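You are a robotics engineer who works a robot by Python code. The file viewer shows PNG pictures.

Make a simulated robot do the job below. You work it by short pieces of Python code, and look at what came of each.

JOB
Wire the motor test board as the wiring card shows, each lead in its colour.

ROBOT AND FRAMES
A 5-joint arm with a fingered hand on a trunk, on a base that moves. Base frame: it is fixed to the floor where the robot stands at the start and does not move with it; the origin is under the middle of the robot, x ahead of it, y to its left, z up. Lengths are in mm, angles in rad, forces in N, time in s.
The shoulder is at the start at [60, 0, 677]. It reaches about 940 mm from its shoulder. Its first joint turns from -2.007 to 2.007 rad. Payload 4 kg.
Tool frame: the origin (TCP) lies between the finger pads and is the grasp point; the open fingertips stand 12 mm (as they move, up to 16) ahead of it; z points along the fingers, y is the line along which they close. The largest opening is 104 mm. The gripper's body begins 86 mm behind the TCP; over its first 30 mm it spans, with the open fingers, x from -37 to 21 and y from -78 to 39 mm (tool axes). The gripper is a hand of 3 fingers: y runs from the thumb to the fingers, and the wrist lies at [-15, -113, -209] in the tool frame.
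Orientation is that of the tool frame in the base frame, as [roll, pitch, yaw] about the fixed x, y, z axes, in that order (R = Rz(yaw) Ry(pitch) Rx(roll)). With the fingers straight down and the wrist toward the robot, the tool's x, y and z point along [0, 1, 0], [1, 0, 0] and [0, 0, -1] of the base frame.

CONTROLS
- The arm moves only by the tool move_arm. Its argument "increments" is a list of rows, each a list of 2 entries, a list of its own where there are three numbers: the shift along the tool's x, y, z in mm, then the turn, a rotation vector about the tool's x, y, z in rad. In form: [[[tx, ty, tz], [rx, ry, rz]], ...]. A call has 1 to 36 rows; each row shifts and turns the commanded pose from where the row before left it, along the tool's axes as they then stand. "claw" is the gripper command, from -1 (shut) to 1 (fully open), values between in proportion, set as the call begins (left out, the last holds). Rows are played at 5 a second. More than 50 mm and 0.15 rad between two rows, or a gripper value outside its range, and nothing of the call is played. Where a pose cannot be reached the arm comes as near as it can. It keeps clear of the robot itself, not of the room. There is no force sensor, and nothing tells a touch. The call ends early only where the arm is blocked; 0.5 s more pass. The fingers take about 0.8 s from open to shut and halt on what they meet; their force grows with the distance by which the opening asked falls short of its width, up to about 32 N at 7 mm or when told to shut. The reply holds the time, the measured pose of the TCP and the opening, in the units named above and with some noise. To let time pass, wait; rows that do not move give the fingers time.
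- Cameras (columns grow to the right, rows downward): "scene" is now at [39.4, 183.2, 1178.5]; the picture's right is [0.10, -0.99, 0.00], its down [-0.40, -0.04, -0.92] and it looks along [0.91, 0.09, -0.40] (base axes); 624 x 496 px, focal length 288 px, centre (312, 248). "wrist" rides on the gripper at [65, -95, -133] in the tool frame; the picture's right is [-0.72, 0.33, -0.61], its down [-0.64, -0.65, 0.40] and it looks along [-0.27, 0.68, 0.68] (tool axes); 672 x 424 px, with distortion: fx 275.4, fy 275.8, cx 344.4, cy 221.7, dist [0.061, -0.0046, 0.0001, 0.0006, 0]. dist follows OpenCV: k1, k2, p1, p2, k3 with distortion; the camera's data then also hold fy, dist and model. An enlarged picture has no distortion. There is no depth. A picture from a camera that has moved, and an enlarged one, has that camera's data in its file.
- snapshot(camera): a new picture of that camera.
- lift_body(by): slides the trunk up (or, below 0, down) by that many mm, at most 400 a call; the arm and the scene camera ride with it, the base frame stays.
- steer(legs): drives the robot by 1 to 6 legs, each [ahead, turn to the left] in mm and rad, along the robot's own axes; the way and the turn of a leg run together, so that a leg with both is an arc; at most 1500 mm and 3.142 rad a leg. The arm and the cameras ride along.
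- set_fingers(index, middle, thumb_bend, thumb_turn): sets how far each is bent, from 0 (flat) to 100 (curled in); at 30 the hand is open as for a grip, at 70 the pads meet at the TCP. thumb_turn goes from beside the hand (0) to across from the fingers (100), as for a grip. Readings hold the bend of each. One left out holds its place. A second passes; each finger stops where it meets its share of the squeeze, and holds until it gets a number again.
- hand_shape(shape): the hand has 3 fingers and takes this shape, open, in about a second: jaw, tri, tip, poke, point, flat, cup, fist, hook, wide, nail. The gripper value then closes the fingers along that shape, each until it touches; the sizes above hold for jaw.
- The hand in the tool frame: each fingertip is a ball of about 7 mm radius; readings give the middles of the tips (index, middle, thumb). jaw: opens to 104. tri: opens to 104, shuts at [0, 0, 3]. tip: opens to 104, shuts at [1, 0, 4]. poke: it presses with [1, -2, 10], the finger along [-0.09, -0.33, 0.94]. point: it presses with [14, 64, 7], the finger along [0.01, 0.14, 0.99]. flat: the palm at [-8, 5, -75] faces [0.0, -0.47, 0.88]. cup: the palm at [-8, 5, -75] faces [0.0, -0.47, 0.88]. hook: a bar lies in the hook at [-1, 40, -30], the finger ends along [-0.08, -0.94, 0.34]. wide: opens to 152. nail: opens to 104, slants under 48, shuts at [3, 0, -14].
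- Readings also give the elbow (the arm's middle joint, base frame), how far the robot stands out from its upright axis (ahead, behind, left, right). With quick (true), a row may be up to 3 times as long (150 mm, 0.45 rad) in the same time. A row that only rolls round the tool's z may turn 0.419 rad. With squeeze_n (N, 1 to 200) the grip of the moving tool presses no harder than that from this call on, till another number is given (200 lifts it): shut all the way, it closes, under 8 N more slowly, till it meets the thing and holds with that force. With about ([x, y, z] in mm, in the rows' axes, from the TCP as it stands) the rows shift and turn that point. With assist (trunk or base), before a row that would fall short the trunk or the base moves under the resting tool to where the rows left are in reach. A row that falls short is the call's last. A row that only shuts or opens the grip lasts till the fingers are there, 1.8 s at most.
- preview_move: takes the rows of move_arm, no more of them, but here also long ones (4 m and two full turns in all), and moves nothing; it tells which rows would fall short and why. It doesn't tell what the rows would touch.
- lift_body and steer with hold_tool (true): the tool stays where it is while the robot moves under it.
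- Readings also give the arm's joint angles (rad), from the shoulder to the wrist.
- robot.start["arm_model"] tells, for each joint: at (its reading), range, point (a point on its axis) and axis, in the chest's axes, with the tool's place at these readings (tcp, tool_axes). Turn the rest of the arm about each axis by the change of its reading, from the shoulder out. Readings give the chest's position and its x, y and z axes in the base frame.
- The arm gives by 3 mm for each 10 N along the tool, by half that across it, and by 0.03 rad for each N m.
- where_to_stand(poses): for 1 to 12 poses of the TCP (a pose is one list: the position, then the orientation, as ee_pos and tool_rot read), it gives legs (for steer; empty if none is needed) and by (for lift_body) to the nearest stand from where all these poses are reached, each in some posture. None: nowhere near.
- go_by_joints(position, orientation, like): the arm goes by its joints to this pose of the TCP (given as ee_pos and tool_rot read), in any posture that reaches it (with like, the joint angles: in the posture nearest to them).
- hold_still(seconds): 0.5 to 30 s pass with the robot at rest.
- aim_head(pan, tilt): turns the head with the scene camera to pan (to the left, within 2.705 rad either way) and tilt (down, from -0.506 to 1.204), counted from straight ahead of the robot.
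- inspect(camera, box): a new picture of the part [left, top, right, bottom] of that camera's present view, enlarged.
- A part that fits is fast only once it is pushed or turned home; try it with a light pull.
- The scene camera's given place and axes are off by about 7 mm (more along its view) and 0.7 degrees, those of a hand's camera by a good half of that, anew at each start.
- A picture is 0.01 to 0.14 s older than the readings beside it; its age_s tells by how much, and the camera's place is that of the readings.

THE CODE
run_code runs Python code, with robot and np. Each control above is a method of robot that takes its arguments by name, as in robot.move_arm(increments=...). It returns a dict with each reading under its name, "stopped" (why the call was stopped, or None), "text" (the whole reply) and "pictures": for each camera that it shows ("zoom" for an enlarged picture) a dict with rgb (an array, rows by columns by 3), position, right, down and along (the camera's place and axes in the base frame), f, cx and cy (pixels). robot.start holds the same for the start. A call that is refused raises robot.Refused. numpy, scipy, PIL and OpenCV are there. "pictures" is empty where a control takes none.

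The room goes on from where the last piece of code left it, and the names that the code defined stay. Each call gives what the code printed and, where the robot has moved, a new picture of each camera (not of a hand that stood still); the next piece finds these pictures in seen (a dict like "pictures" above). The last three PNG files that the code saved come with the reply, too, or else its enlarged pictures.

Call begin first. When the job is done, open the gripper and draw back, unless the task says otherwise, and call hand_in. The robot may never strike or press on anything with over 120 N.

Request:
begin()

```text
The code runs in /workdir/runs/start0.
t: 0.0
ee_pos: [139.2, 271.6, 1205.4]
tool_rot: [2.643, -0.04, 2.78]
width: 103.4
shape: jaw
bend: [30.0, 30.0, 30.0, 97.0]
fingertips: [[5.8, 58.1, 2.6], [-10.7, 58.8, 4.0], [0.0, -59.1, 2.1]]
joint angles: [-1.229, -0.311, 0.0, 0.853, 0.0, 1.452, 0.045]
elbow: [38.4, -66.2, 1010.1]
trunk travel left (down, up): [-190.0, 800.0]
robot x, y, heading: [-3.3, 2.0, -0.0]
stands out: [286.0, 286.0, 336.0, 326.0]
chest position: [0.3, -0.4, 676.5]
chest axes: [[1.0, 0.0, 0.0], [0.0, 1.0, -0.0001], [0.0, 0.0001, 1.0]]
head pan, tilt: [0.103, 0.412]
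at 0 s; pictures: scene, wrist
```

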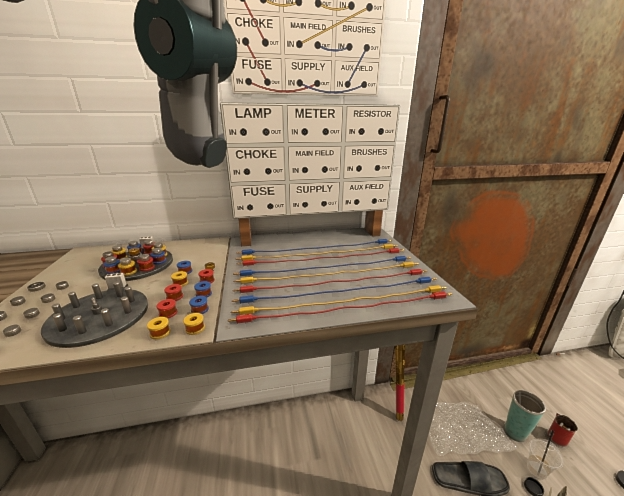

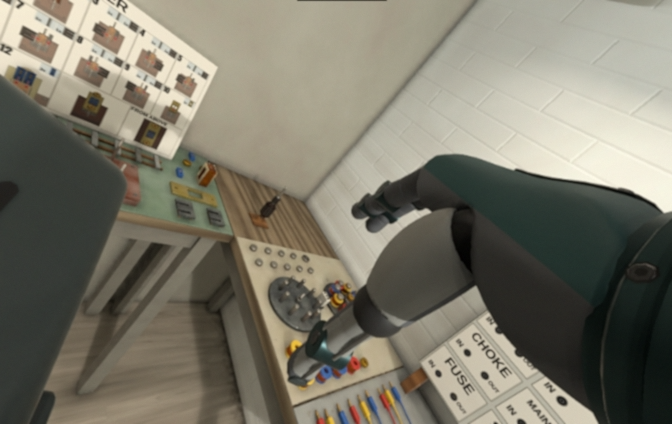

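```python
import pprint
s=robot.start
for k,v in s.items():
    if k!='pictures': print(k, v)
for k,v in s['pictures'].items():
    print(k,{a:b for a,b in v.items() if a!='rgb'})
r=robot.aim_head(pan=0.1,tilt=0.0)
print(r['text'])
```

```text
stopped None
text t: 0.0
ee_pos: [139.2, 271.6, 1205.4]
tool_rot: [2.643, -0.04, 2.78]
width: 103.4
shape: jaw
bend: [30.0, 30.0, 30.0, 97.0]
fingertips: [[5.8, 58.1, 2.6], [-10.7, 58.8, 4.0], [0.0, -59.1, 2.1]]
joint angles: [-1.229, -0.311, 0.0, 0.853, 0.0, 1.452, 0.045]
elbow: [38.4, -66.2, 1010.1]
trunk travel left (down, up): [-190.0, 800.0]
robot x, y, heading: [-3.3, 2.0, -0.0]
stands out: [286.0, 286.0, 336.0, 326.0]
chest position: [0.3, -0.4, 676.5]
chest axes: [[1.0, 0.0, 0.0], [0.0, 1.0, -0.0001], [0.0, 0.0001, 1.0]]
head pan, tilt: [0.103, 0.412]
t 0.0
ee_pos [139.2, 271.6, 1205.4]
tool_rot [2.643, -0.04, 2.78]
width 103.4
shape jaw
bend [30.0, 30.0, 30.0, 97.0]
fingertips [[5.8, 58.1, 2.6], [-10.7, 58.8, 4.0], [0.0, -59.1, 2.1]]
joint angles [-1.229, -0.311, 0.0, 0.853, 0.0, 1.452, 0.045]
elbow [38.4, -66.2, 1010.1]
trunk travel left (down, up) [-190.0, 800.0]
robot x, y, heading [-3.3, 2.0, -0.0]
stands out [286.0, 286.0, 336.0, 326.0]
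chest position [0.3, -0.4, 676.5]
chest axes [[1.0, 0.0, 0.0], [0.0, 1.0, -0.0001], [0.0, 0.0001, 1.0]]
head pan, tilt [0.103, 0.412]
arm_model {'at': [-1.22941, -0.30997, 0.0, 0.85416, 0.0, 1.45299, 0.0459], 'range': [[-1.95477, 1.95477], [-0.31416, 2.70526], [0.0, 0.0], [0.03491, 2.56563], [0.0, 0.0], [-2.00713, 2.00713], [-3.00197, 3.00197]], 'point': [[60.0, 0.0, -99.9], [60.0, -0.1, 0.1], [49.6, -29.3, 97.0], [37.3, -64.1, 334.7], [46.2, -38.9, 451.1], [88.0, 78.7, 657.4], [109.4, 138.8, 628.5]], 'axis': [[0.0, 0.0001, -1.0], [-0.9423, 0.3348, 0.0], [0.0, 0.0, 0.0], [-0.9423, 0.3348, 0.0], [0.0, 0.0, 0.0], [-0.9423, 0.3348, 0.0], [0.3048, 0.858, -0.4134]], 'slides': [False, False, False, False, False, False, False], 'tcp': [139.3, 272.8, 528.6], 'tool_axes': [[-0.9349, 0.3524, 0.0419], [0.3285, 0.8148, 0.4776], [0.1342, 0.4603, -0.8776]]}
scene {'position': array([  39.4,  183.2, 1178.5]), 'right': array([ 1.028e-01, -9.947e-01,  1.000e-04]), 'down': array([-0.3987, -0.0413, -0.9161]), 'along': array([ 0.9113,  0.0942, -0.4009]), 'f': 287.8, 'cx': 312.0, 'cy': 248.0, 'age_s': 0.027}
wrist {'position': array([  29.4,  157.6, 1279.1]), 'right': array([ 0.6985, -0.2693,  0.663 ]), 'down': array([ 0.4383, -0.5714, -0.6938]), 'along': array([ 0.5657,  0.7752, -0.2811]), 'f': 275.4, 'cx': 344.4, 'cy': 221.7, 'fy': 275.8, 'dist': array([ 0.061 , -0.0046,  0.0001,  0.0006,  0.    ]), 'model': 'radial', 'age_s': 0.043}
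t: 1.3
ee_pos: [139.2, 271.6, 1205.4]
tool_rot: [2.643, -0.04, 2.78]
width: 103.4
shape: jaw
bend: [30.0, 30.0, 30.0, 97.0]
fingertips: [[5.8, 58.1, 2.6], [-10.7, 58.8, 4.0], [0.0, -59.1, 2.1]]
joint angles: [-1.229, -0.311, 0.0, 0.853, 0.0, 1.452, 0.045]
elbow: [38.4, -66.2, 1010.1]
trunk travel left (down, up): [-190.0, 800.0]
robot x, y, heading: [-3.3, 2.0, -0.0]
stands out: [286.0, 286.0, 336.0, 326.0]
chest position: [0.3, -0.4, 676.5]
chest axes: [[1.0, 0.0, 0.0], [0.0, 1.0, -0.0001], [0.0, 0.0001, 1.0]]
head pan, tilt: [0.101, 0.002]
at 1 s; pictures: scene, wrist
```

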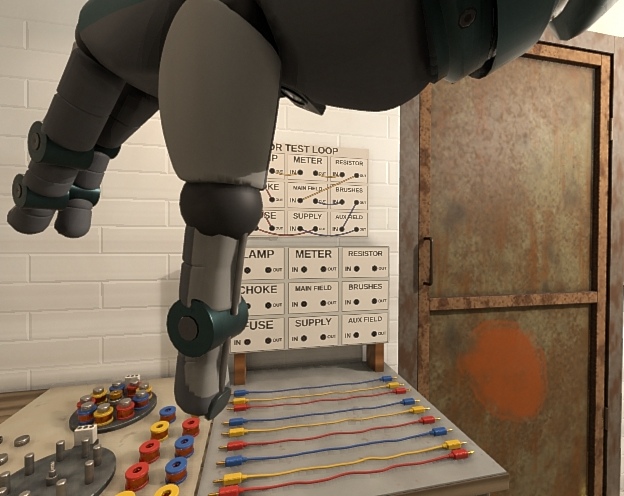

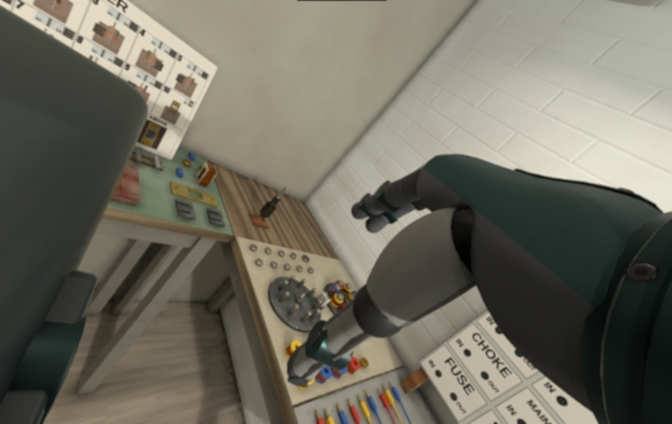

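```python
from scipy.spatial.transform import Rotation as Rot
from scipy.optimize import least_squares
from PIL import Image
import cv2, time
np.set_printoptions(precision=3,suppress=True,linewidth=160)
AM=robot.start['arm_model']
J=[0,1,3,5,6]
def fk_chest(q):
    R=np.eye(3);p=np.zeros(3)
    for i in J:
        a=np.array(AM['axis'][i]);a=a/np.linalg.norm(a);pt=np.array(AM['point'][i])
        Ri=Rot.from_rotvec(a*(q[i]-AM['at'][i])).as_matrix()
        pi=pt-Ri@pt
        p=R@pi+p;R=R@Ri
    R0=Rot.from_matrix(np.array(AM['tool_axes']).T).as_matrix()
    return R@np.array(AM['tcp'])+p, R@R0
def rpy2R(r): return Rot.from_euler('xyz',r).as_matrix()
def R2rpy(R): return Rot.from_matrix(R).as_euler('xyz')
p,R=fk_chest([0,0,0,0,0,0,0]);print(p,R)
q=[0,0,0,0,0,0,0]
# joint points at zero
def jpts(q):
    R=np.eye(3);p=np.zeros(3);out=[]
    for i in J:
        a=np.array(AM['axis'][i]);a=a/np.linalg.norm(a);pt=np.array(AM['point'][i])
        out.append((R@pt+p,R@a))
        Ri=Rot.from_rotvec(a*(q[i]-AM['at'][i])).as_matrix()
        pi=pt-Ri@pt
        p=R@pi+p;R=R@Ri
    return out
for o in jpts(q):print(o)
print(r.keys())
```

```text
[ 95.22   14.934 929.433] [[-0.    -0.799  0.602]
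 [ 1.    -0.    -0.   ]
 [ 0.     0.602  0.799]]
(array([ 60. ,   0. , -99.9]), array([ 0.,  0., -1.]))
(array([59.915, -0.04 ,  0.1  ]), array([0., 1., 0.]))
(array([ 97.34 ,  -0.1  , 339.464]), array([0., 1., 0.]))
(array([ 59.947,  -0.088, 694.005]), array([0., 1., 0.]))
(array([ 59.881,  -0.137, 764.042]), array([-0., -0.,  1.]))
dict_keys(['stopped', 'text', 't', 'ee_pos', 'tool_rot', 'width', 'shape', 'bend', 'fingertips', 'joint angles', 'elbow', 'trunk travel left (down, up)', 'robot x, y, heading', 'stands out', 'chest position', 'chest axes', 'head pan, tilt', 'pictures'])
at 1 s; pictures: none, as the robot has not moved
```

```python
def chest_T(r):
    return np.array(r['chest position']), np.array(r['chest axes']).T
def fk(q,r):
    c,Rc=chest_T(r);p,R=fk_chest(q);return c+Rc@p,Rc@R
q=list(r['joint angles']);q[0]=-1.85
p,R=fk(q,r);print(p,R2rpy(R))
r=robot.go_by_joints(position=p.tolist(),orientation=R2rpy(R).tolist(),like=q)
print(r['text'])
z=robot.inspect(camera='scene',box=[220,130,400,250])
z2=robot.inspect(camera='scene',box=[220,235,400,375])
print({a:b for a,b in z['pictures']['zoom'].items() if a!='rgb'}, z['pictures']['zoom']['rgb'].shape)
```

```text
[ -33.652  267.072 1205.957] [ 2.64  -0.041 -2.881]
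Traceback (most recent call last):
  File "code3", line 8, in <module>
    r=robot.go_by_joints(position=p.tolist(),orientation=R2rpy(R).tolist(),like=q)
Refused: it found no way there; nothing moved
at 1 s; pictures: scene, wrist
```

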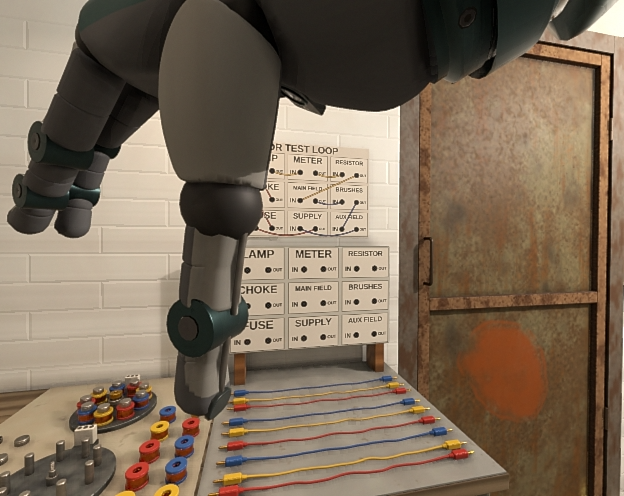

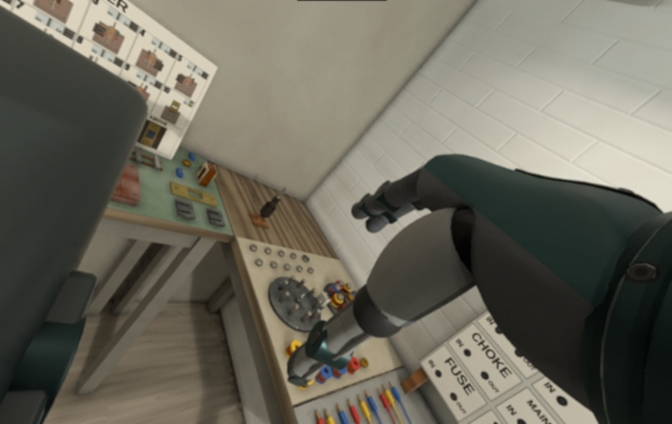

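```python
q=list(r['joint angles']);q[0]=0.3
p,R=fk(q,r);print(p,R2rpy(R))
r=robot.go_by_joints(position=p.tolist(),orientation=R2rpy(R).tolist(),like=q)
print(r['text'])
z=robot.inspect(camera='scene',box=[220,130,400,250])
z2=robot.inspect(camera='scene',box=[220,235,400,375])
print({a:b for a,b in z['pictures']['zoom'].items() if a!='rgb'}, z['pictures']['zoom']['rgb'].shape)
```

```text
[ 335.581  -68.19  1205.957] [ 2.64  -0.041  1.252]
Traceback (most recent call last):
  File "code4", line 4, in <module>
    r=robot.go_by_joints(position=p.tolist(),orientation=R2rpy(R).tolist(),like=q)
Refused: it found no way there; nothing moved
at 1 s; pictures: scene, wrist
```

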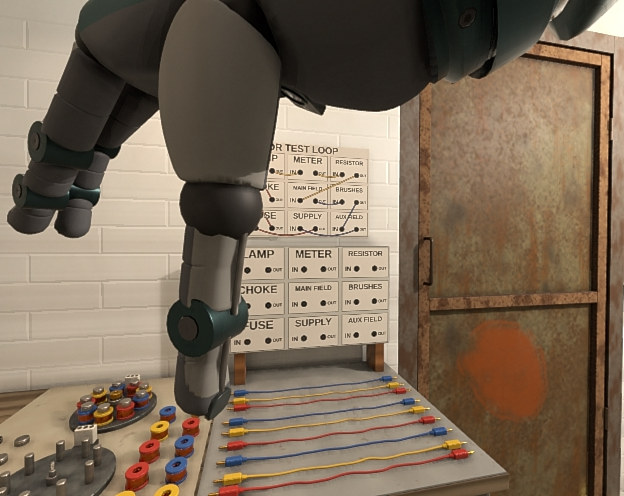

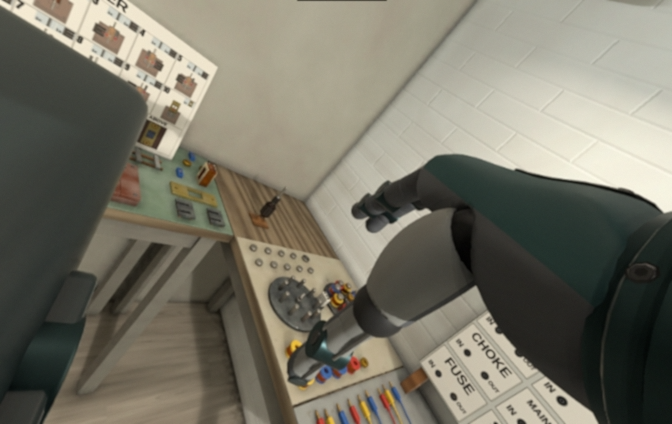

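```python
def pose_of(r): return np.array(r['ee_pos']),rpy2R(r['tool_rot'])
def rows_from(poses,start):
    rows=[];p0,R0=start
    for p,R in poses:
        rows.append([(R0.T@(p-p0)).tolist(),Rot.from_matrix(R0.T@R).as_rotvec().tolist()])
        p0,R0=p,R
    return rows
q0=np.array(r['joint angles']);q1=q0.copy();q1[0]=0.3;q1[1]=-0.2
poses=[fk(q0+(q1-q0)*t,r) for t in np.linspace(0,1,15)]
rows=rows_from(poses[1:],poses[0])
pv=robot.preview_move(increments=rows);print(pv['text'])
```

```text
would fall short: row 3, 4, 5, 6, 7, 8, 9, 10, 11, 12, 13, 14 (row 3: the arm would meet the robot's body; short by 5.0 mm and 0.017 rad; another posture of the arm reaches the last pose; with assist the robot looks for a place from which the rows are in reach)
fingertips at the last pose, as now bent (base frame): [[443.0, -96.0, 1191.0], [439.0, -113.0, 1189.0], [339.0, -66.0, 1147.0]]
at 1 s; pictures: scene, wrist
```

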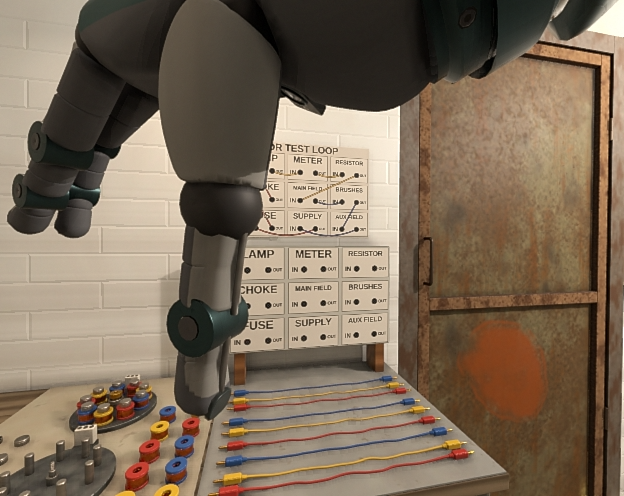

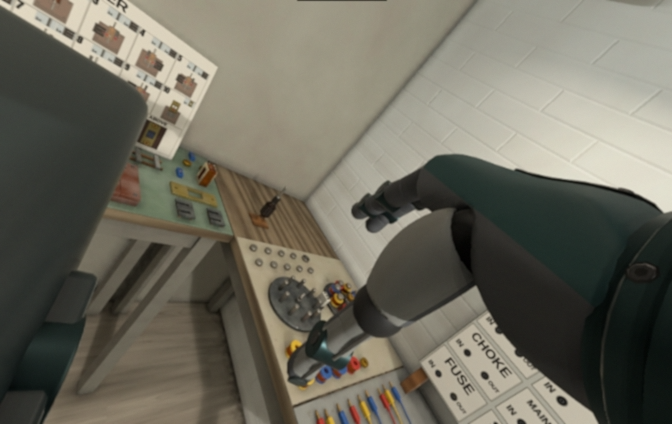

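```python
def jpath(qs,r,step=0.1,mm=35):
    poses=[fk(qs[0],r)]
    for a,b in zip(qs[:-1],qs[1:]):
        a=np.array(a);b=np.array(b)
        pp=[fk(a+(b-a)*t,r) for t in np.linspace(0,1,21)]
        L=sum(np.linalg.norm(x[0]-y[0]) for x,y in zip(pp[:-1],pp[1:]))
        A=sum(np.linalg.norm(Rot.from_matrix(x[1].T@y[1]).as_rotvec()) for x,y in zip(pp[:-1],pp[1:]))
        n=int(max(1,np.ceil(L/mm),np.ceil(A/step)))
        poses+=[fk(a+(b-a)*t,r) for t in np.linspace(0,1,n+1)[1:]]
    return poses
q0=np.array(r['joint angles']);q1=q0.copy();q1[1]=0.0;q1[3]=0.55
q2=q1.copy();q2[0]=0.4
poses=jpath([q0,q1,q2],r,step=0.12)
rows=rows_from(poses[1:],poses[0]);print(len(rows),poses[-1][0])
pv=robot.preview_move(increments=rows);print(pv['text'])
```

```text
23 [ 426.169 -137.077 1207.968]
every row is in reach
fingertips at the last pose, as now bent (base frame): [[476.0, -152.0, 1233.0], [470.0, -168.0, 1232.0], [380.0, -113.0, 1178.0]]
at 1 s; pictures: scene, wrist
```

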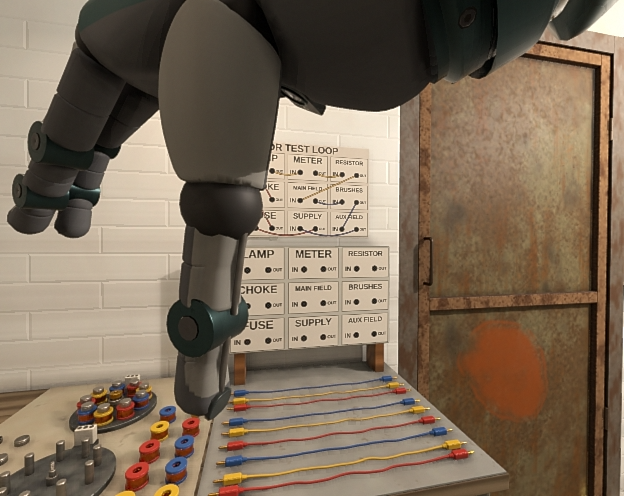

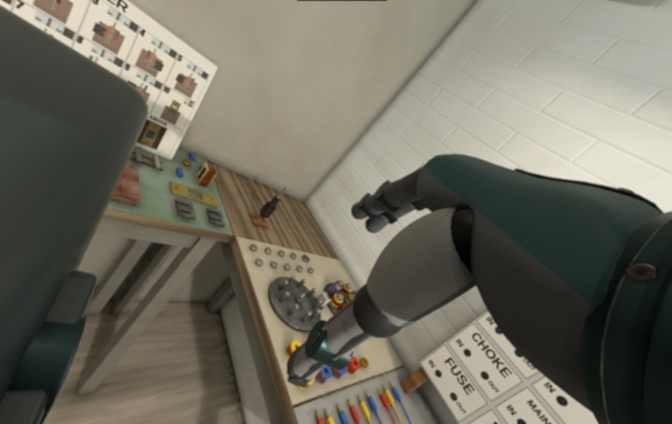

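```python
r=robot.move_arm(increments=rows);print(r['text'])
print(fk(r['joint angles'],r)[0],poses[-1][0])
z=robot.inspect(camera='scene',box=[220,130,400,250])
z2=robot.inspect(camera='scene',box=[220,235,400,375])
print({a:b for a,b in z['pictures']['zoom'].items() if a!='rgb'}, z['pictures']['zoom']['rgb'].shape)
```

```text
t: 6.3
ee_pos: [426.2, -133.3, 1207.4]
tool_rot: [2.645, -0.039, 1.159]
width: 103.4
shape: jaw
bend: [30.0, 30.0, 30.0, 97.0]
fingertips: [[5.8, 58.1, 2.6], [-10.7, 58.8, 4.0], [0.0, -59.1, 2.1]]
joint angles: [0.393, -0.002, 0.0, 0.552, 0.0, 1.45, 0.044]
elbow: [91.7, -13.7, 1015.8]
joints allow a turn about the tool's z of: [0.0, 0.0]
trunk travel left (down, up): [-190.0, 800.0]
robot x, y, heading: [-3.3, 2.0, -0.0]
stands out: [489.0, 286.0, 326.0, 326.0]
chest position: [0.3, -0.4, 676.5]
chest axes: [[1.0, 0.0, 0.0], [0.0, 1.0, -0.0002], [0.0, 0.0002, 1.0]]
head pan, tilt: [0.101, 0.002]
[ 426.709 -134.328 1208.439] [ 426.169 -137.077 1207.968]
{'position': array([  37.6,  182.9, 1219.8]), 'right': array([ 0.101, -0.995,  0.   ]), 'down': array([-0.002, -0.   , -1.   ]), 'along': array([ 0.995,  0.101, -0.002]), 'f': 997.6, 'cx': 318.9, 'cy': 449.1, 'age_s': 0.035} (496, 624, 3)
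at 6 s; pictures: scene, wrist, 013_zoom.png, 014_zoom.png
```

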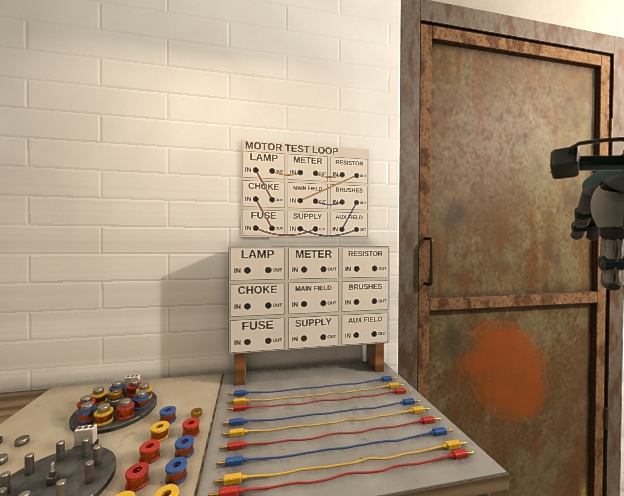

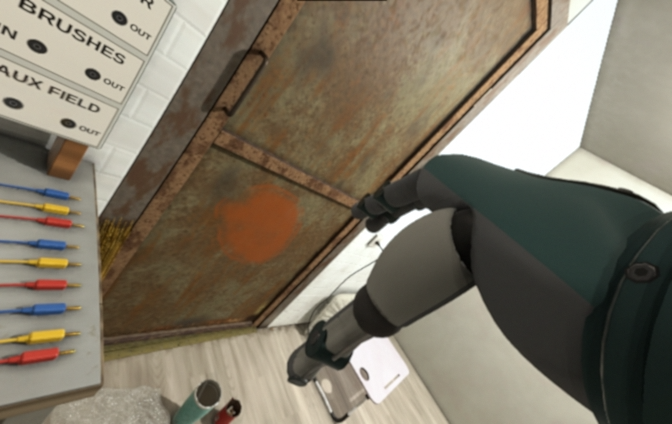

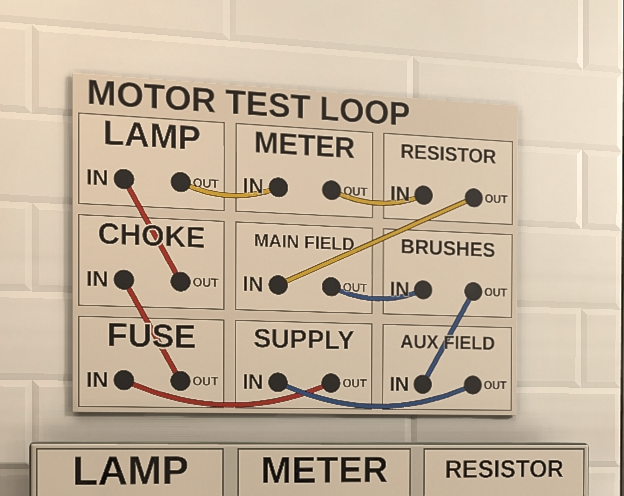

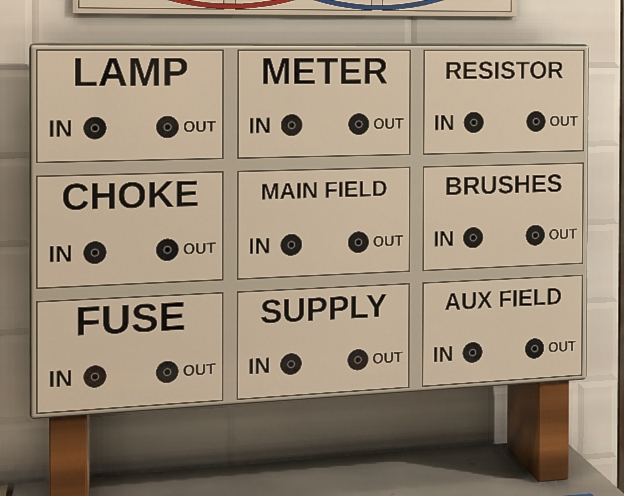

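```python
import datetime;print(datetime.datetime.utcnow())
P={}
P['card0']=z['pictures']['zoom'];P['board0']=z2['pictures']['zoom'];P['w0']=r['pictures']['wrist'];P['s0']=r['pictures']['scene']
r=robot.aim_head(pan=0.0,tilt=0.5)
P['s1']=r['pictures']['scene']
def zoom(cam,box): return robot.inspect(camera=cam,box=[int(b) for b in box])['pictures']['zoom']
P['l1']=zoom('scene',[180,205,290,310])
P['l2']=zoom('scene',[330,195,450,290])
P['l3']=zoom('scene',[170,50,450,320])
```

```text
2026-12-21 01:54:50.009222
Traceback (most recent call last):
  File "code8", line 4, in <module>
    P['card0']=z['pictures']['zoom'];P['board0']=z2['pictures']['zoom'];P['w0']=r['pictures']['wrist'];P['s0']=r['pictures']['scene']
                                                                                ~~~~~~~~~~~~~^^^^^^^^^
KeyError: 'wrist'
at 6 s; pictures: none, as the robot has not moved
```

```python
print(r['pictures'].keys(), seen.keys())
def snap(cam): return robot.snapshot(camera=cam)['pictures'][cam]
P['w0']=snap('wrist');P['s0']=snap('scene')
r=robot.aim_head(pan=0.0,tilt=0.5)
P['s1']=snap('scene')
def zoom(cam,box): return robot.inspect(camera=cam,box=[int(b) for b in box])['pictures']['zoom']
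P['l1']=zoom('scene',[180,205,290,310])
P['l2']=zoom('scene',[330,195,450,290])
P['l3']=zoom('scene',[170,50,450,320])
```

```text
dict_keys([]) dict_keys(['scene', 'wrist'])
at 8 s; pictures: scene, wrist, 020_zoom.png, 021_zoom.png, 022_zoom.png
```

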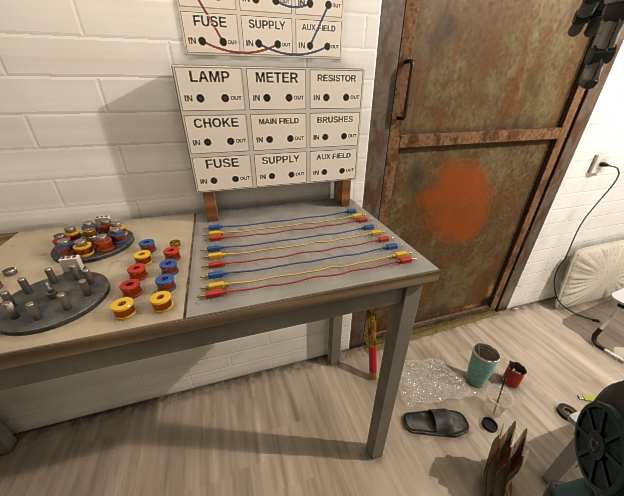

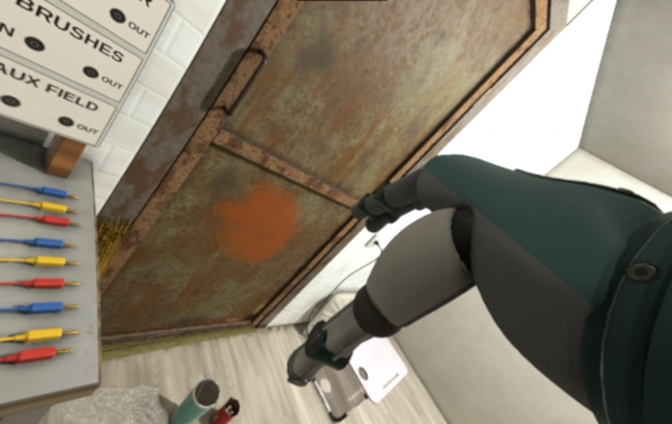

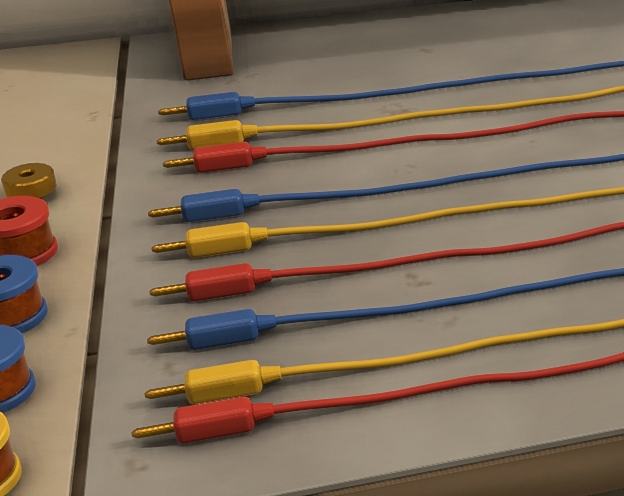

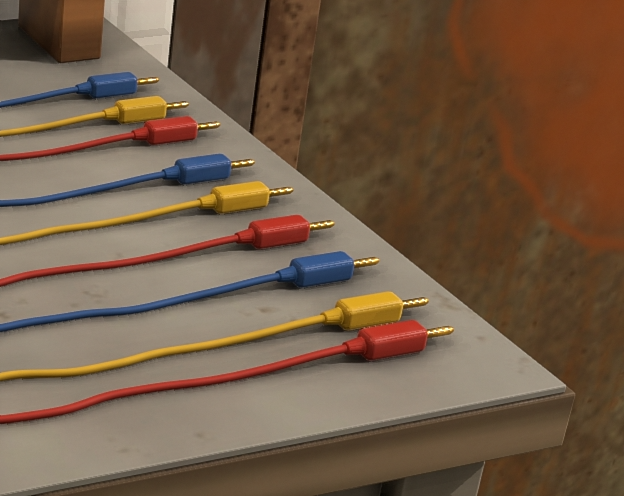

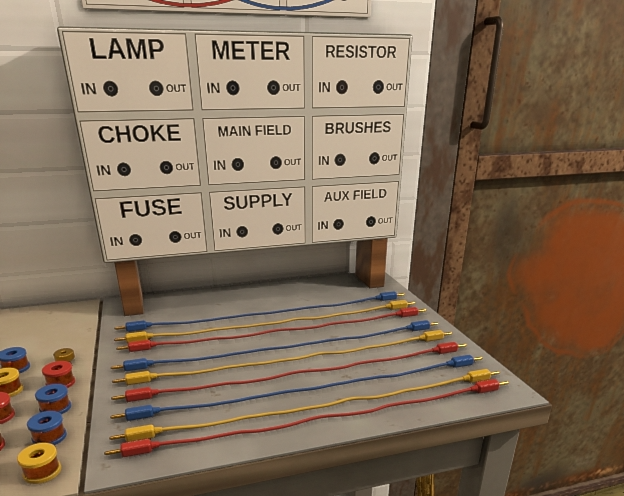

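```python
def camR(c): return np.array([c['right'],c['down'],c['along']]).T
def ray(c,u,v):
    if 'dist' in c and c.get('dist') is not None and np.any(np.array(c['dist'])!=0):
        K=np.array([[c['f'],0,c['cx']],[0,c.get('fy',c['f']),c['cy']],[0,0,1.]])
        x,y=cv2.undistortPoints(np.array([[[u,v]]],float),K,np.array(c['dist'],float))[0,0]
    else:
        x,y=(u-c['cx'])/c['f'],(v-c['cy'])/c.get('fy',c['f'])
    d=camR(c)@np.array([x,y,1.]);return np.array(c['position'],float),d/np.linalg.norm(d)
def proj(c,X):
    X=np.atleast_2d(X);Y=(X-np.array(c['position']))@camR(c)
    x=Y[:,0]/Y[:,2];y=Y[:,1]/Y[:,2]
    if 'dist' in c and c.get('dist') is not None:
        k1,k2,p1,p2,k3=c['dist'];r2=x*x+y*y;g=1+k1*r2+k2*r2*r2+k3*r2**3
        x,y=x*g+2*p1*x*y+p2*(r2+2*x*x),y*g+p1*(r2+2*y*y)+2*p2*x*y
    return np.stack([c['f']*x+c['cx'],c.get('fy',c['f'])*y+c['cy']],1)
def tri(rays):
    A=np.zeros((3,3));b=np.zeros(3)
    for o,d in rays:
        M=np.eye(3)-np.outer(d,d);A+=M;b+=M@o
    X=np.linalg.solve(A,b)
    return X,[round(float(np.linalg.norm(np.cross(X-o,d))),1) for o,d in rays]
def onz(c,u,v,z):
    o,d=ray(c,u,v);return o+d*(z-o[2])/d[2]
print('aux out',tri([ray(P['board0'],534,348),ray(P['w0'],66,121)]))
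print('aux in',tri([ray(P['board0'],472,352),ray(P['w0'],10,101)]))
print('br out',tri([ray(P['board0'],535,235),ray(P['w0'],91,72)]))
print('br in',tri([ray(P['board0'],473,237),ray(P['w0'],35,44)]))
print('res out',tri([ray(P['board0'],536,121),ray(P['w0'],118,16)]))
print('red tip',tri([ray(P['l2'],453,330),ray(P['w0'],73,350)]))
print('blue tip',tri([ray(P['l2'],158,80),ray(P['w0'],77,197)]))
print('corner',tri([ray(P['l2'],567,387),ray(P['w0'],100,383)]))
```

```text
aux out (array([928.006,  78.022, 951.596]), [7.1, 7.1])
aux in (array([911.165, 132.777, 950.92 ]), [7.6, 7.6])
br out (array([ 929.803,   77.561, 1050.279]), [7.1, 7.1])
br in (array([ 913.865,  132.43 , 1049.912]), [7.6, 7.6])
res out (array([ 931.026,   77.201, 1149.819]), [7.5, 7.5])
red tip (array([605.127, -72.061, 831.864]), [3.8, 3.8])
blue tip (array([887.93 ,  16.82 , 838.689]), [4.4, 4.4])
corner (array([ 570.494, -111.817,  824.178]), [4.8, 4.8])
at 8 s; pictures: none, as the robot has not moved
```

```python
from scipy import ndimage as ndi
def save(img,name='v.png'):
    Image.fromarray(np.asarray(img).astype(np.uint8)).save(name)
def blobs(c,minr=3):
    g=c['rgb'].astype(float).mean(2)
    bg=ndi.grey_closing(g,size=(61,61))
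    m=ndi.binary_fill_holes(g<0.5*bg)
    m=ndi.binary_opening(m,iterations=2)
    lab,n=ndi.label(m);out=[]
    for i,sl in enumerate(ndi.find_objects(lab)):
        mm=lab[sl]==i+1;A=mm.sum()
        if A<np.pi*minr**2 or A>8000: continue
        ys,xs=np.nonzero(mm);C=np.cov(xs,ys);ev=np.linalg.eigvalsh(C)
        fill=A/(4*np.pi*np.sqrt(ev[0]*ev[1]))
        if fill>0.97 and ev[0]/ev[1]>0.25 and g[sl][mm].mean()<0.4*bg[sl][mm].mean():
            out.append((xs.mean()+sl[1].start,ys.mean()+sl[0].start,2*np.sqrt(ev[1])))
    return np.array(out)
b=blobs(P['board0'],8);print(b)
r=robot.aim_head(pan=0.1,tilt=0.0)
views=[]
for dz in [-150,350,0]:
    if dz: r=robot.lift_body(by=dz)
    else: r=robot.aim_head(pan=0.3,tilt=0.5)
    r=robot.hold_still(seconds=0.7)
    s=snap('scene')
    uv=proj(s,np.array([[925,50,920],[925,50,1190],[815,450,920],[815,450,1190]]))
    box=[uv[:,0].min()-8,uv[:,1].min()-8,uv[:,0].max()+8,uv[:,1].max()+8]
    c=zoom('scene',box);views.append(c);print(r['chest position'],c['position'],len(blobs(c,7)))
save(np.hstack([v['rgb'][::2,::2] for v in views]))
```

```text
[]
[0.5, -1.8, 526.7] [  37.6  182.7 1070.5] 6
[0.6, -0.6, 876.3] [  37.6  182.7 1419.4] 9
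[0.6, -0.6, 876.3] [  33.7  201.9 1369.2] 10
at 20 s; pictures: scene, wrist, v.png
```

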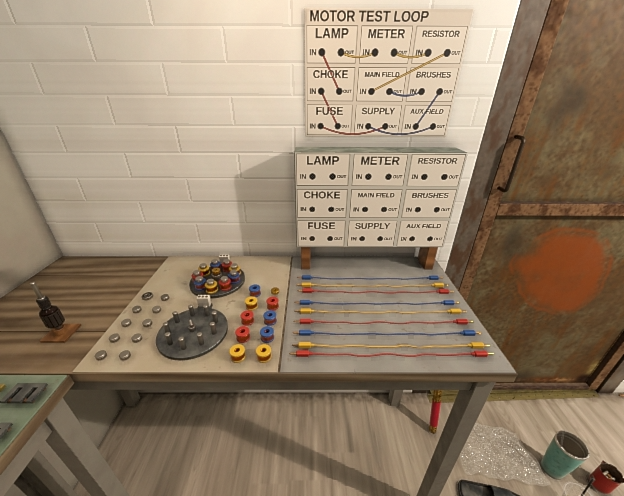

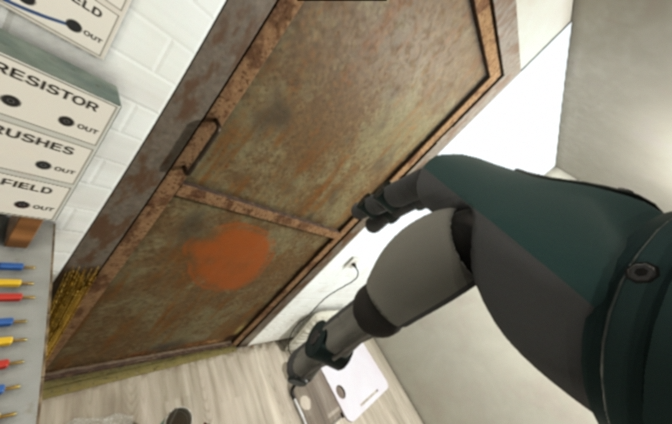

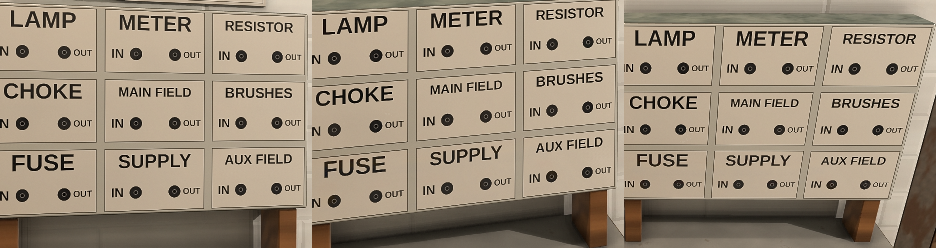

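```python
g=P['board0']['rgb'].astype(float).mean(2);print(g[128,78:112].round())
print(P['board0']['rgb'].shape,P['board0']['f'])
def blobs(c,minr=3,th=0.55):
    g=c['rgb'].astype(float).mean(2)
    bg=ndi.grey_closing(ndi.gaussian_filter(g,1.5),size=(61,61))
    m=ndi.binary_fill_holes(g<th*bg)
    m=ndi.binary_opening(m,structure=cv2.getStructuringElement(cv2.MORPH_ELLIPSE,(int(minr)|1,int(minr)|1)))
    lab,n=ndi.label(m);out=[]
    for i,sl in enumerate(ndi.find_objects(lab)):
        mm=lab[sl]==i+1;A=mm.sum()
        if A<np.pi*minr**2 or A>8000: continue
        ys,xs=np.nonzero(mm);C=np.cov(xs,ys);ev=np.linalg.eigvalsh(C)
        fill=A/(4*np.pi*np.sqrt(ev[0]*ev[1]))
        if fill>0.97 and ev[0]/ev[1]>0.25 and g[sl][mm].mean()<0.45*bg[sl][mm].mean():
            out.append((xs.mean()+sl[1].start,ys.mean()+sl[0].start,2*np.sqrt(ev[1])))
    return np.array(out)
print(blobs(P['board0'],7))
for v in views: print(len(blobs(v,7)))
c=zoom('scene',[300,160,350,200])
```

```text
[173. 172. 172. 175. 186.  92.  28.  33.  34.  37.  34.  27.  53. 116.  38.   7.  10.  12.   4.  39. 118.  47.  26.  27.  25.  26.  22.  30. 109. 180. 173.
 170. 171. 171.]
(496, 624, 3) 997.6
[[535.365 120.868  10.338]
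 [473.306 121.941  10.422]
 [534.777 234.853  10.186]
 [472.626 237.201  10.369]
 [338.043 303.419   9.715]
 [316.069 304.526   9.802]
 [534.049 348.     10.343]
 [472.026 351.939  10.468]
 [357.494 359.113  10.699]
 [290.463 363.537  10.995]
 [166.668 371.499  11.444]
 [ 94.494 376.028  11.473]]
12
14
13
at 20 s; pictures: 038_zoom.png
```

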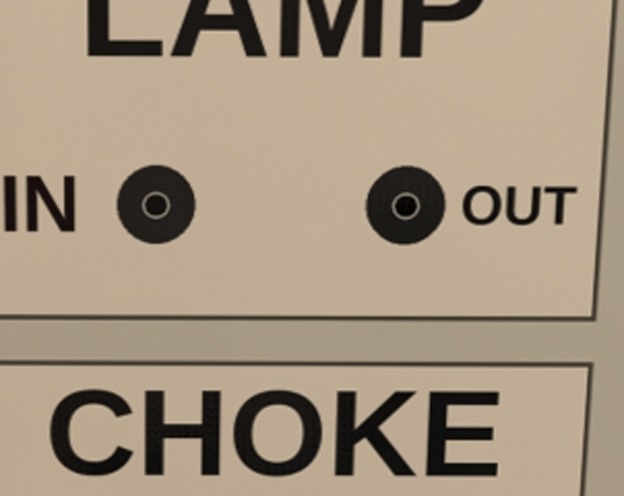

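```python
def blobs(c,minr=3,th=0.55):
    g=c['rgb'].astype(float).mean(2)
    bg=ndi.grey_closing(ndi.gaussian_filter(g,1.5),size=(71,71))
    m0=g<th*bg
    lab,n=ndi.label(~m0);sz=np.bincount(lab.ravel())
    m=m0|((sz[lab]<600)&(lab>0))
    lab,n=ndi.label(m);out=[]
    for i,sl in enumerate(ndi.find_objects(lab)):
        mm=lab[sl]==i+1;A=mm.sum()
        if A<np.pi*minr**2 or A>8000: continue
        if sl[0].start==0 or sl[1].start==0 or sl[0].stop==g.shape[0] or sl[1].stop==g.shape[1]: continue
        ys,xs=np.nonzero(mm);C=np.cov(xs,ys);ev=np.linalg.eigvalsh(C)
        fill=A/(4*np.pi*np.sqrt(ev[0]*ev[1])+1e-9)
        if fill>0.985 and ev[0]/ev[1]>0.2 and (m0[sl]&mm).sum()>0.8*A:
            out.append((xs.mean()+sl[1].start+0.5,ys.mean()+sl[0].start+0.5,2*np.sqrt(ev[1])))
    return np.array(out).reshape(-1,3)
def grid18(b):
    b=b[np.argsort(b[:,0])];return b
VV=[P['board0'],P['l3']]+views
BB=[blobs(v,5) for v in VV];print([len(b) for b in BB])
def order(b):
    b=b[np.argsort(b[:,0])].reshape(6,3,3)
    return np.array([c[np.argsort(-c[:,1])] for c in b])  # [col,row(bottom first)]
O=[order(BB[i]) for i in (2,3)]
S0=np.zeros((6,3,3))
for i in range(6):
    for j in range(3):
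        S0[i,j],e=tri([ray(VV[2],*O[0][i,j,:2]),ray(VV[3],*O[1][i,j,:2])]);print(i,j,S0[i,j],e)
```

```text
[18, 18, 18, 18, 18]
0 0 [820.786 443.975 955.616] [0.0, 0.0]
0 1 [ 818.439  443.168 1056.279] [0.0, 0.0]
0 2 [ 816.129  442.403 1156.779] [0.0, 0.0]
1 0 [837.901 388.751 955.614] [0.2, 0.2]
1 1 [ 835.441  388.01  1056.285] [0.2, 0.2]
1 2 [ 833.2    387.327 1156.774] [0.1, 0.1]
2 0 [868.67  290.599 955.574] [0.5, 0.5]
2 1 [ 866.126  290.026 1056.219] [0.5, 0.5]
2 2 [ 863.865  289.441 1156.74 ] [0.5, 0.5]
3 0 [885.756 235.335 955.6  ] [0.6, 0.6]
3 1 [ 883.472  234.843 1056.2  ] [0.6, 0.6]
3 2 [ 880.979  234.381 1156.658] [0.6, 0.6]
4 0 [916.348 137.191 955.551] [0.8, 0.8]
4 1 [ 913.686  136.879 1056.21 ] [0.8, 0.8]
4 2 [ 911.605  136.467 1156.661] [0.8, 0.8]
5 0 [933.186  82.078 955.669] [1.0, 1.0]
5 1 [ 930.793   81.813 1056.277] [0.9, 0.9]
5 2 [ 928.689   81.506 1156.566] [0.9, 0.9]
at 20 s; pictures: none, as the robot has not moved
```

```python
P['m1']=zoom('scene',[280,300,355,362])
P['m2']=zoom('scene',[435,300,510,362])
r=robot.aim_head(pan=0.3,tilt=1.2)
P['base']=snap('scene')
```

```text
at 21 s; pictures: scene, wrist, 039_zoom.png, 040_zoom.png
```

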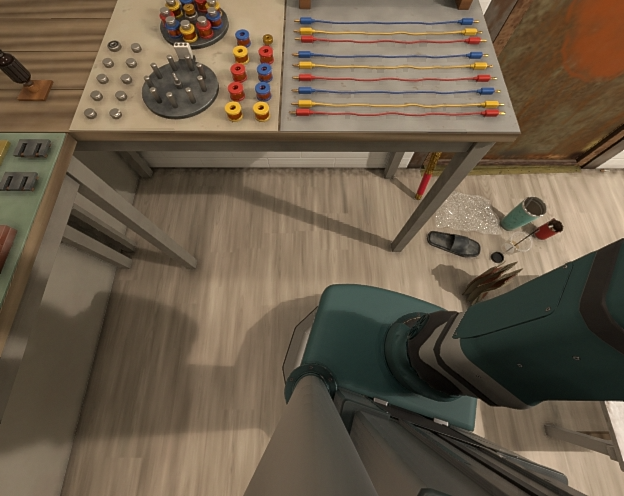

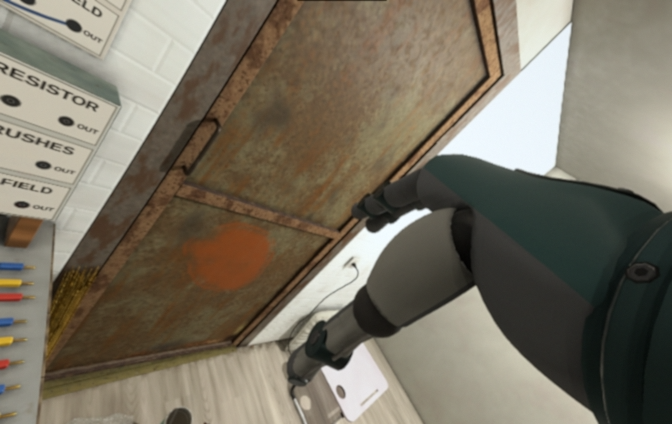

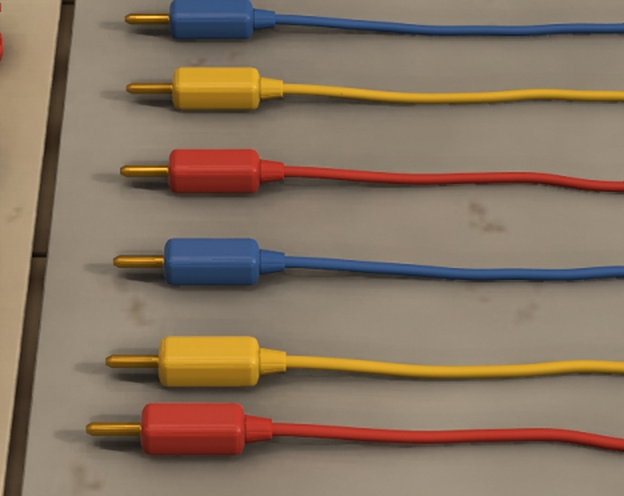

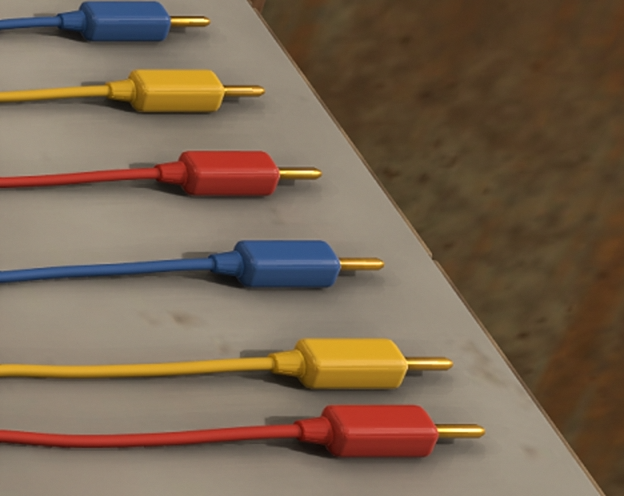

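```python
print('red L tip',tri([ray(P['l1'],132,434),ray(P['m1'],86,429)]))
print('red R tip',tri([ray(P['l2'],453,330),ray(P['m2'],485,431)]))
print('blue L tip',tri([ray(P['l1'],148,213),ray(P['m1'],125,19)]))
print('blue R tip',tri([ray(P['l2'],255,162),ray(P['m2'],211,21)]))
zc=838
for u in [86,142,245,272]: print(onz(P['m1'],u,429,zc))
for v in [19,88,171,261,361,429]: print(onz(P['m1'],150,v,zc))
print(onz(P['m1'],200,404,zc+7),onz(P['m1'],200,455,zc-7))
ims=[]
for pan in [-0.9,-2.0,1.5,2.6]:
    r=robot.aim_head(pan=pan,tilt=1.0);P['look%g'%pan]=snap('scene');ims.append(P['look%g'%pan]['rgb'])
save(np.vstack([np.hstack(ims[:2]),np.hstack(ims[2:])]))
r=robot.aim_head(pan=0.3,tilt=0.6)
```

```text
red L tip (array([471.799, 391.895, 827.187]), [1.3, 1.3])
red R tip (array([604.016, -65.255, 834.538]), [2.2, 2.2])
blue L tip (array([643.562, 442.927, 833.24 ]), [1.4, 1.4])
blue R tip (array([777.802, -13.61 , 836.759]), [2.2, 2.2])
[462.244 389.162 838.   ]
[467.005 373.764 838.   ]
[475.762 345.441 838.   ]
[478.057 338.016 838.   ]
[639.934 433.417 838.   ]
[605.336 420.993 838.   ]
[567.147 407.28  838.   ]
[529.439 393.739 838.   ]
[491.453 380.098 838.   ]
[467.685 371.564 838.   ]
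[474.656 358.629 845.   ] [468.858 356.879 831.   ]
at 32 s; pictures: scene, wrist, v.png
```

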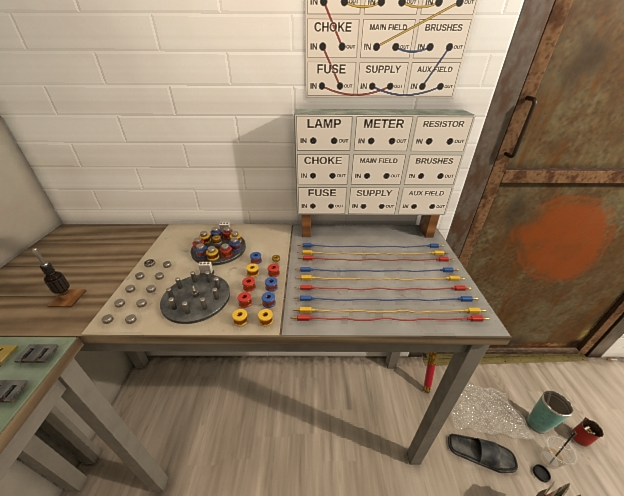

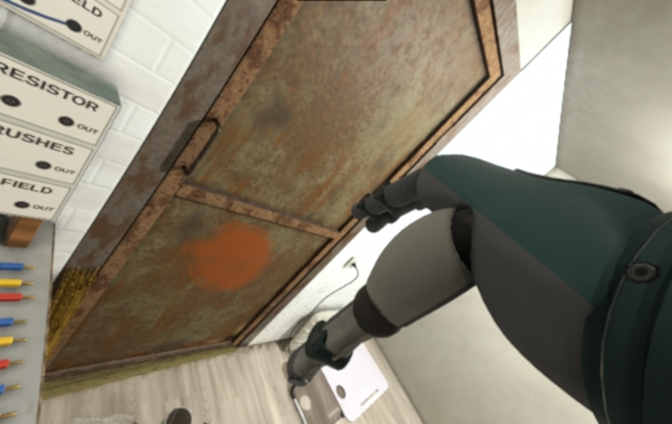

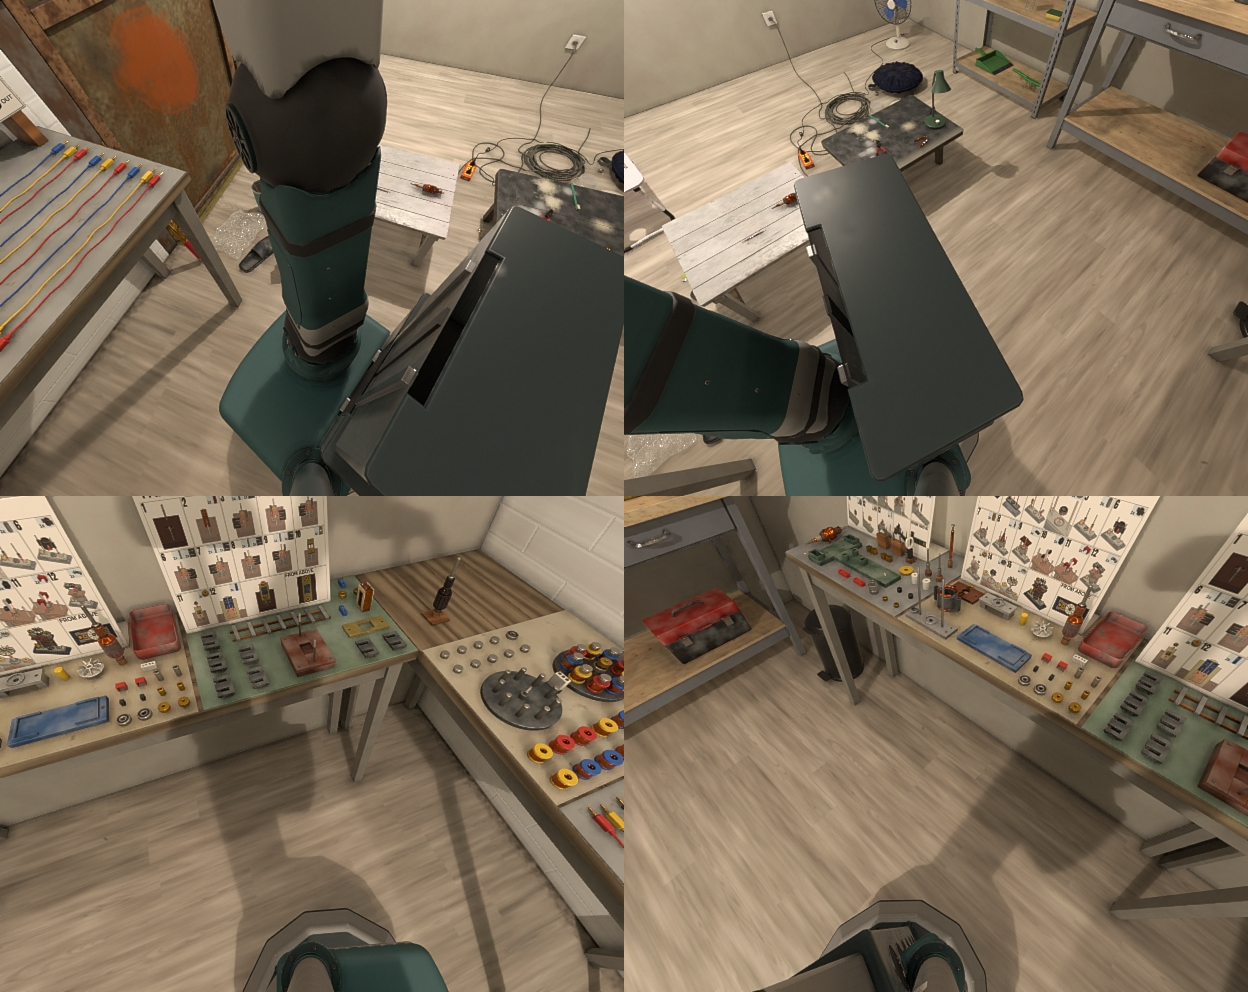

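```python
psi=0.301;BO=np.array([877.,263.,0])
def Rz(a): return Rot.from_euler('z',a).as_matrix()
RB=Rz(psi)
def toB(X): return (np.asarray(X)-BO)@RB
def frB(X): return np.asarray(X)@RB.T+BO
c=P['base']
for name,u,v,z in [('table corner R',520,131,825),('table corner L',72,133,825),('leg foot',397,250,0),('green leg',194,268,0),('green edge',0,310,825),('slipper',430,240,0),('slipper2',478,255,0),('gloves',465,292,0),('gloves',475,305,0),('basepoly',283,370,100),('basepoly',296,328,100),('basepoly',319,305,100),('plat',330,286,750),('plat',440,305,750),('stool',548,430,0)]:
    X=onz(c,u,v,z);print(name,X.round(),toB(X).round())
c=P['look-0.9']
for name,u,v,z in [('stool corner',447,237,400),('stool foot',412,280,0),('stool',380,220,400)]:
    X=onz(c,u,v,z);print(name,X.round(),toB(X).round())
c=P['look-2']
for name,u,v,z in [('stool corner',697-624,303,400),('stool foot',745-624,318,0)]:
    X=onz(c,u,v,z);print(name,X.round(),toB(X).round())
c=P['look1.5']
for u,v in [(243,990),(262,950),(300,920),(332,909),(364,912),(390,928)]:
    X=onz(c,u,v-496,250);print(X.round())
print(toB([0,0,0]))
```

```text
table corner R [ 569. -103.  825.] [-403. -258.  825.]
table corner L [278. 818. 825.] [-407.  707.  825.]
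leg foot [597. -58.  -0.] [-363. -224.   -0.]
green leg [220. 848.   0.] [-454.  753.    0.]
green edge [-84. 713. 825.] [-784.  714.  825.]
slipper [ 697. -204.    0.] [-310. -393.    0.]
slipper2 [ 687. -438.    0.] [-390. -613.    0.]
gloves [ 484. -398.   -0.] [-571. -515.   -0.]
gloves [ 437. -448.    0.] [-631. -549.    0.]
basepoly [-72. 287. 100.] [-899.  304.  100.]
basepoly [ 93. 288. 100.] [-741.  257.  100.]
basepoly [210. 226. 100.] [-648.  162.  100.]
plat [138. 197. 750.] [-725.  156.  750.]
plat [165. -18. 750.] [-763.  -58.  750.]
stool [  25. -771.    0.] [-1120.  -735.     0.]
stool corner [ -27. -717.  400.] [-1154.  -668.   400.]
stool foot [  -6. -714.    0.] [-1133.  -671.     0.]
stool [ 222. -626.  400.] [-889. -655.  400.]
stool corner [ 494. -569.  400.] [-613. -681.  400.]
stool foot [ 541. -684.   -0.] [-602. -805.   -0.]
[-263.  112.  250.]
[-210.  202.  250.]
[-91. 271. 250.]
[ 14. 295. 250.]
[116. 279. 250.]
[190. 230. 250.]
[-915.544    8.833    0.   ]
at 32 s; pictures: none, as the robot has not moved
```

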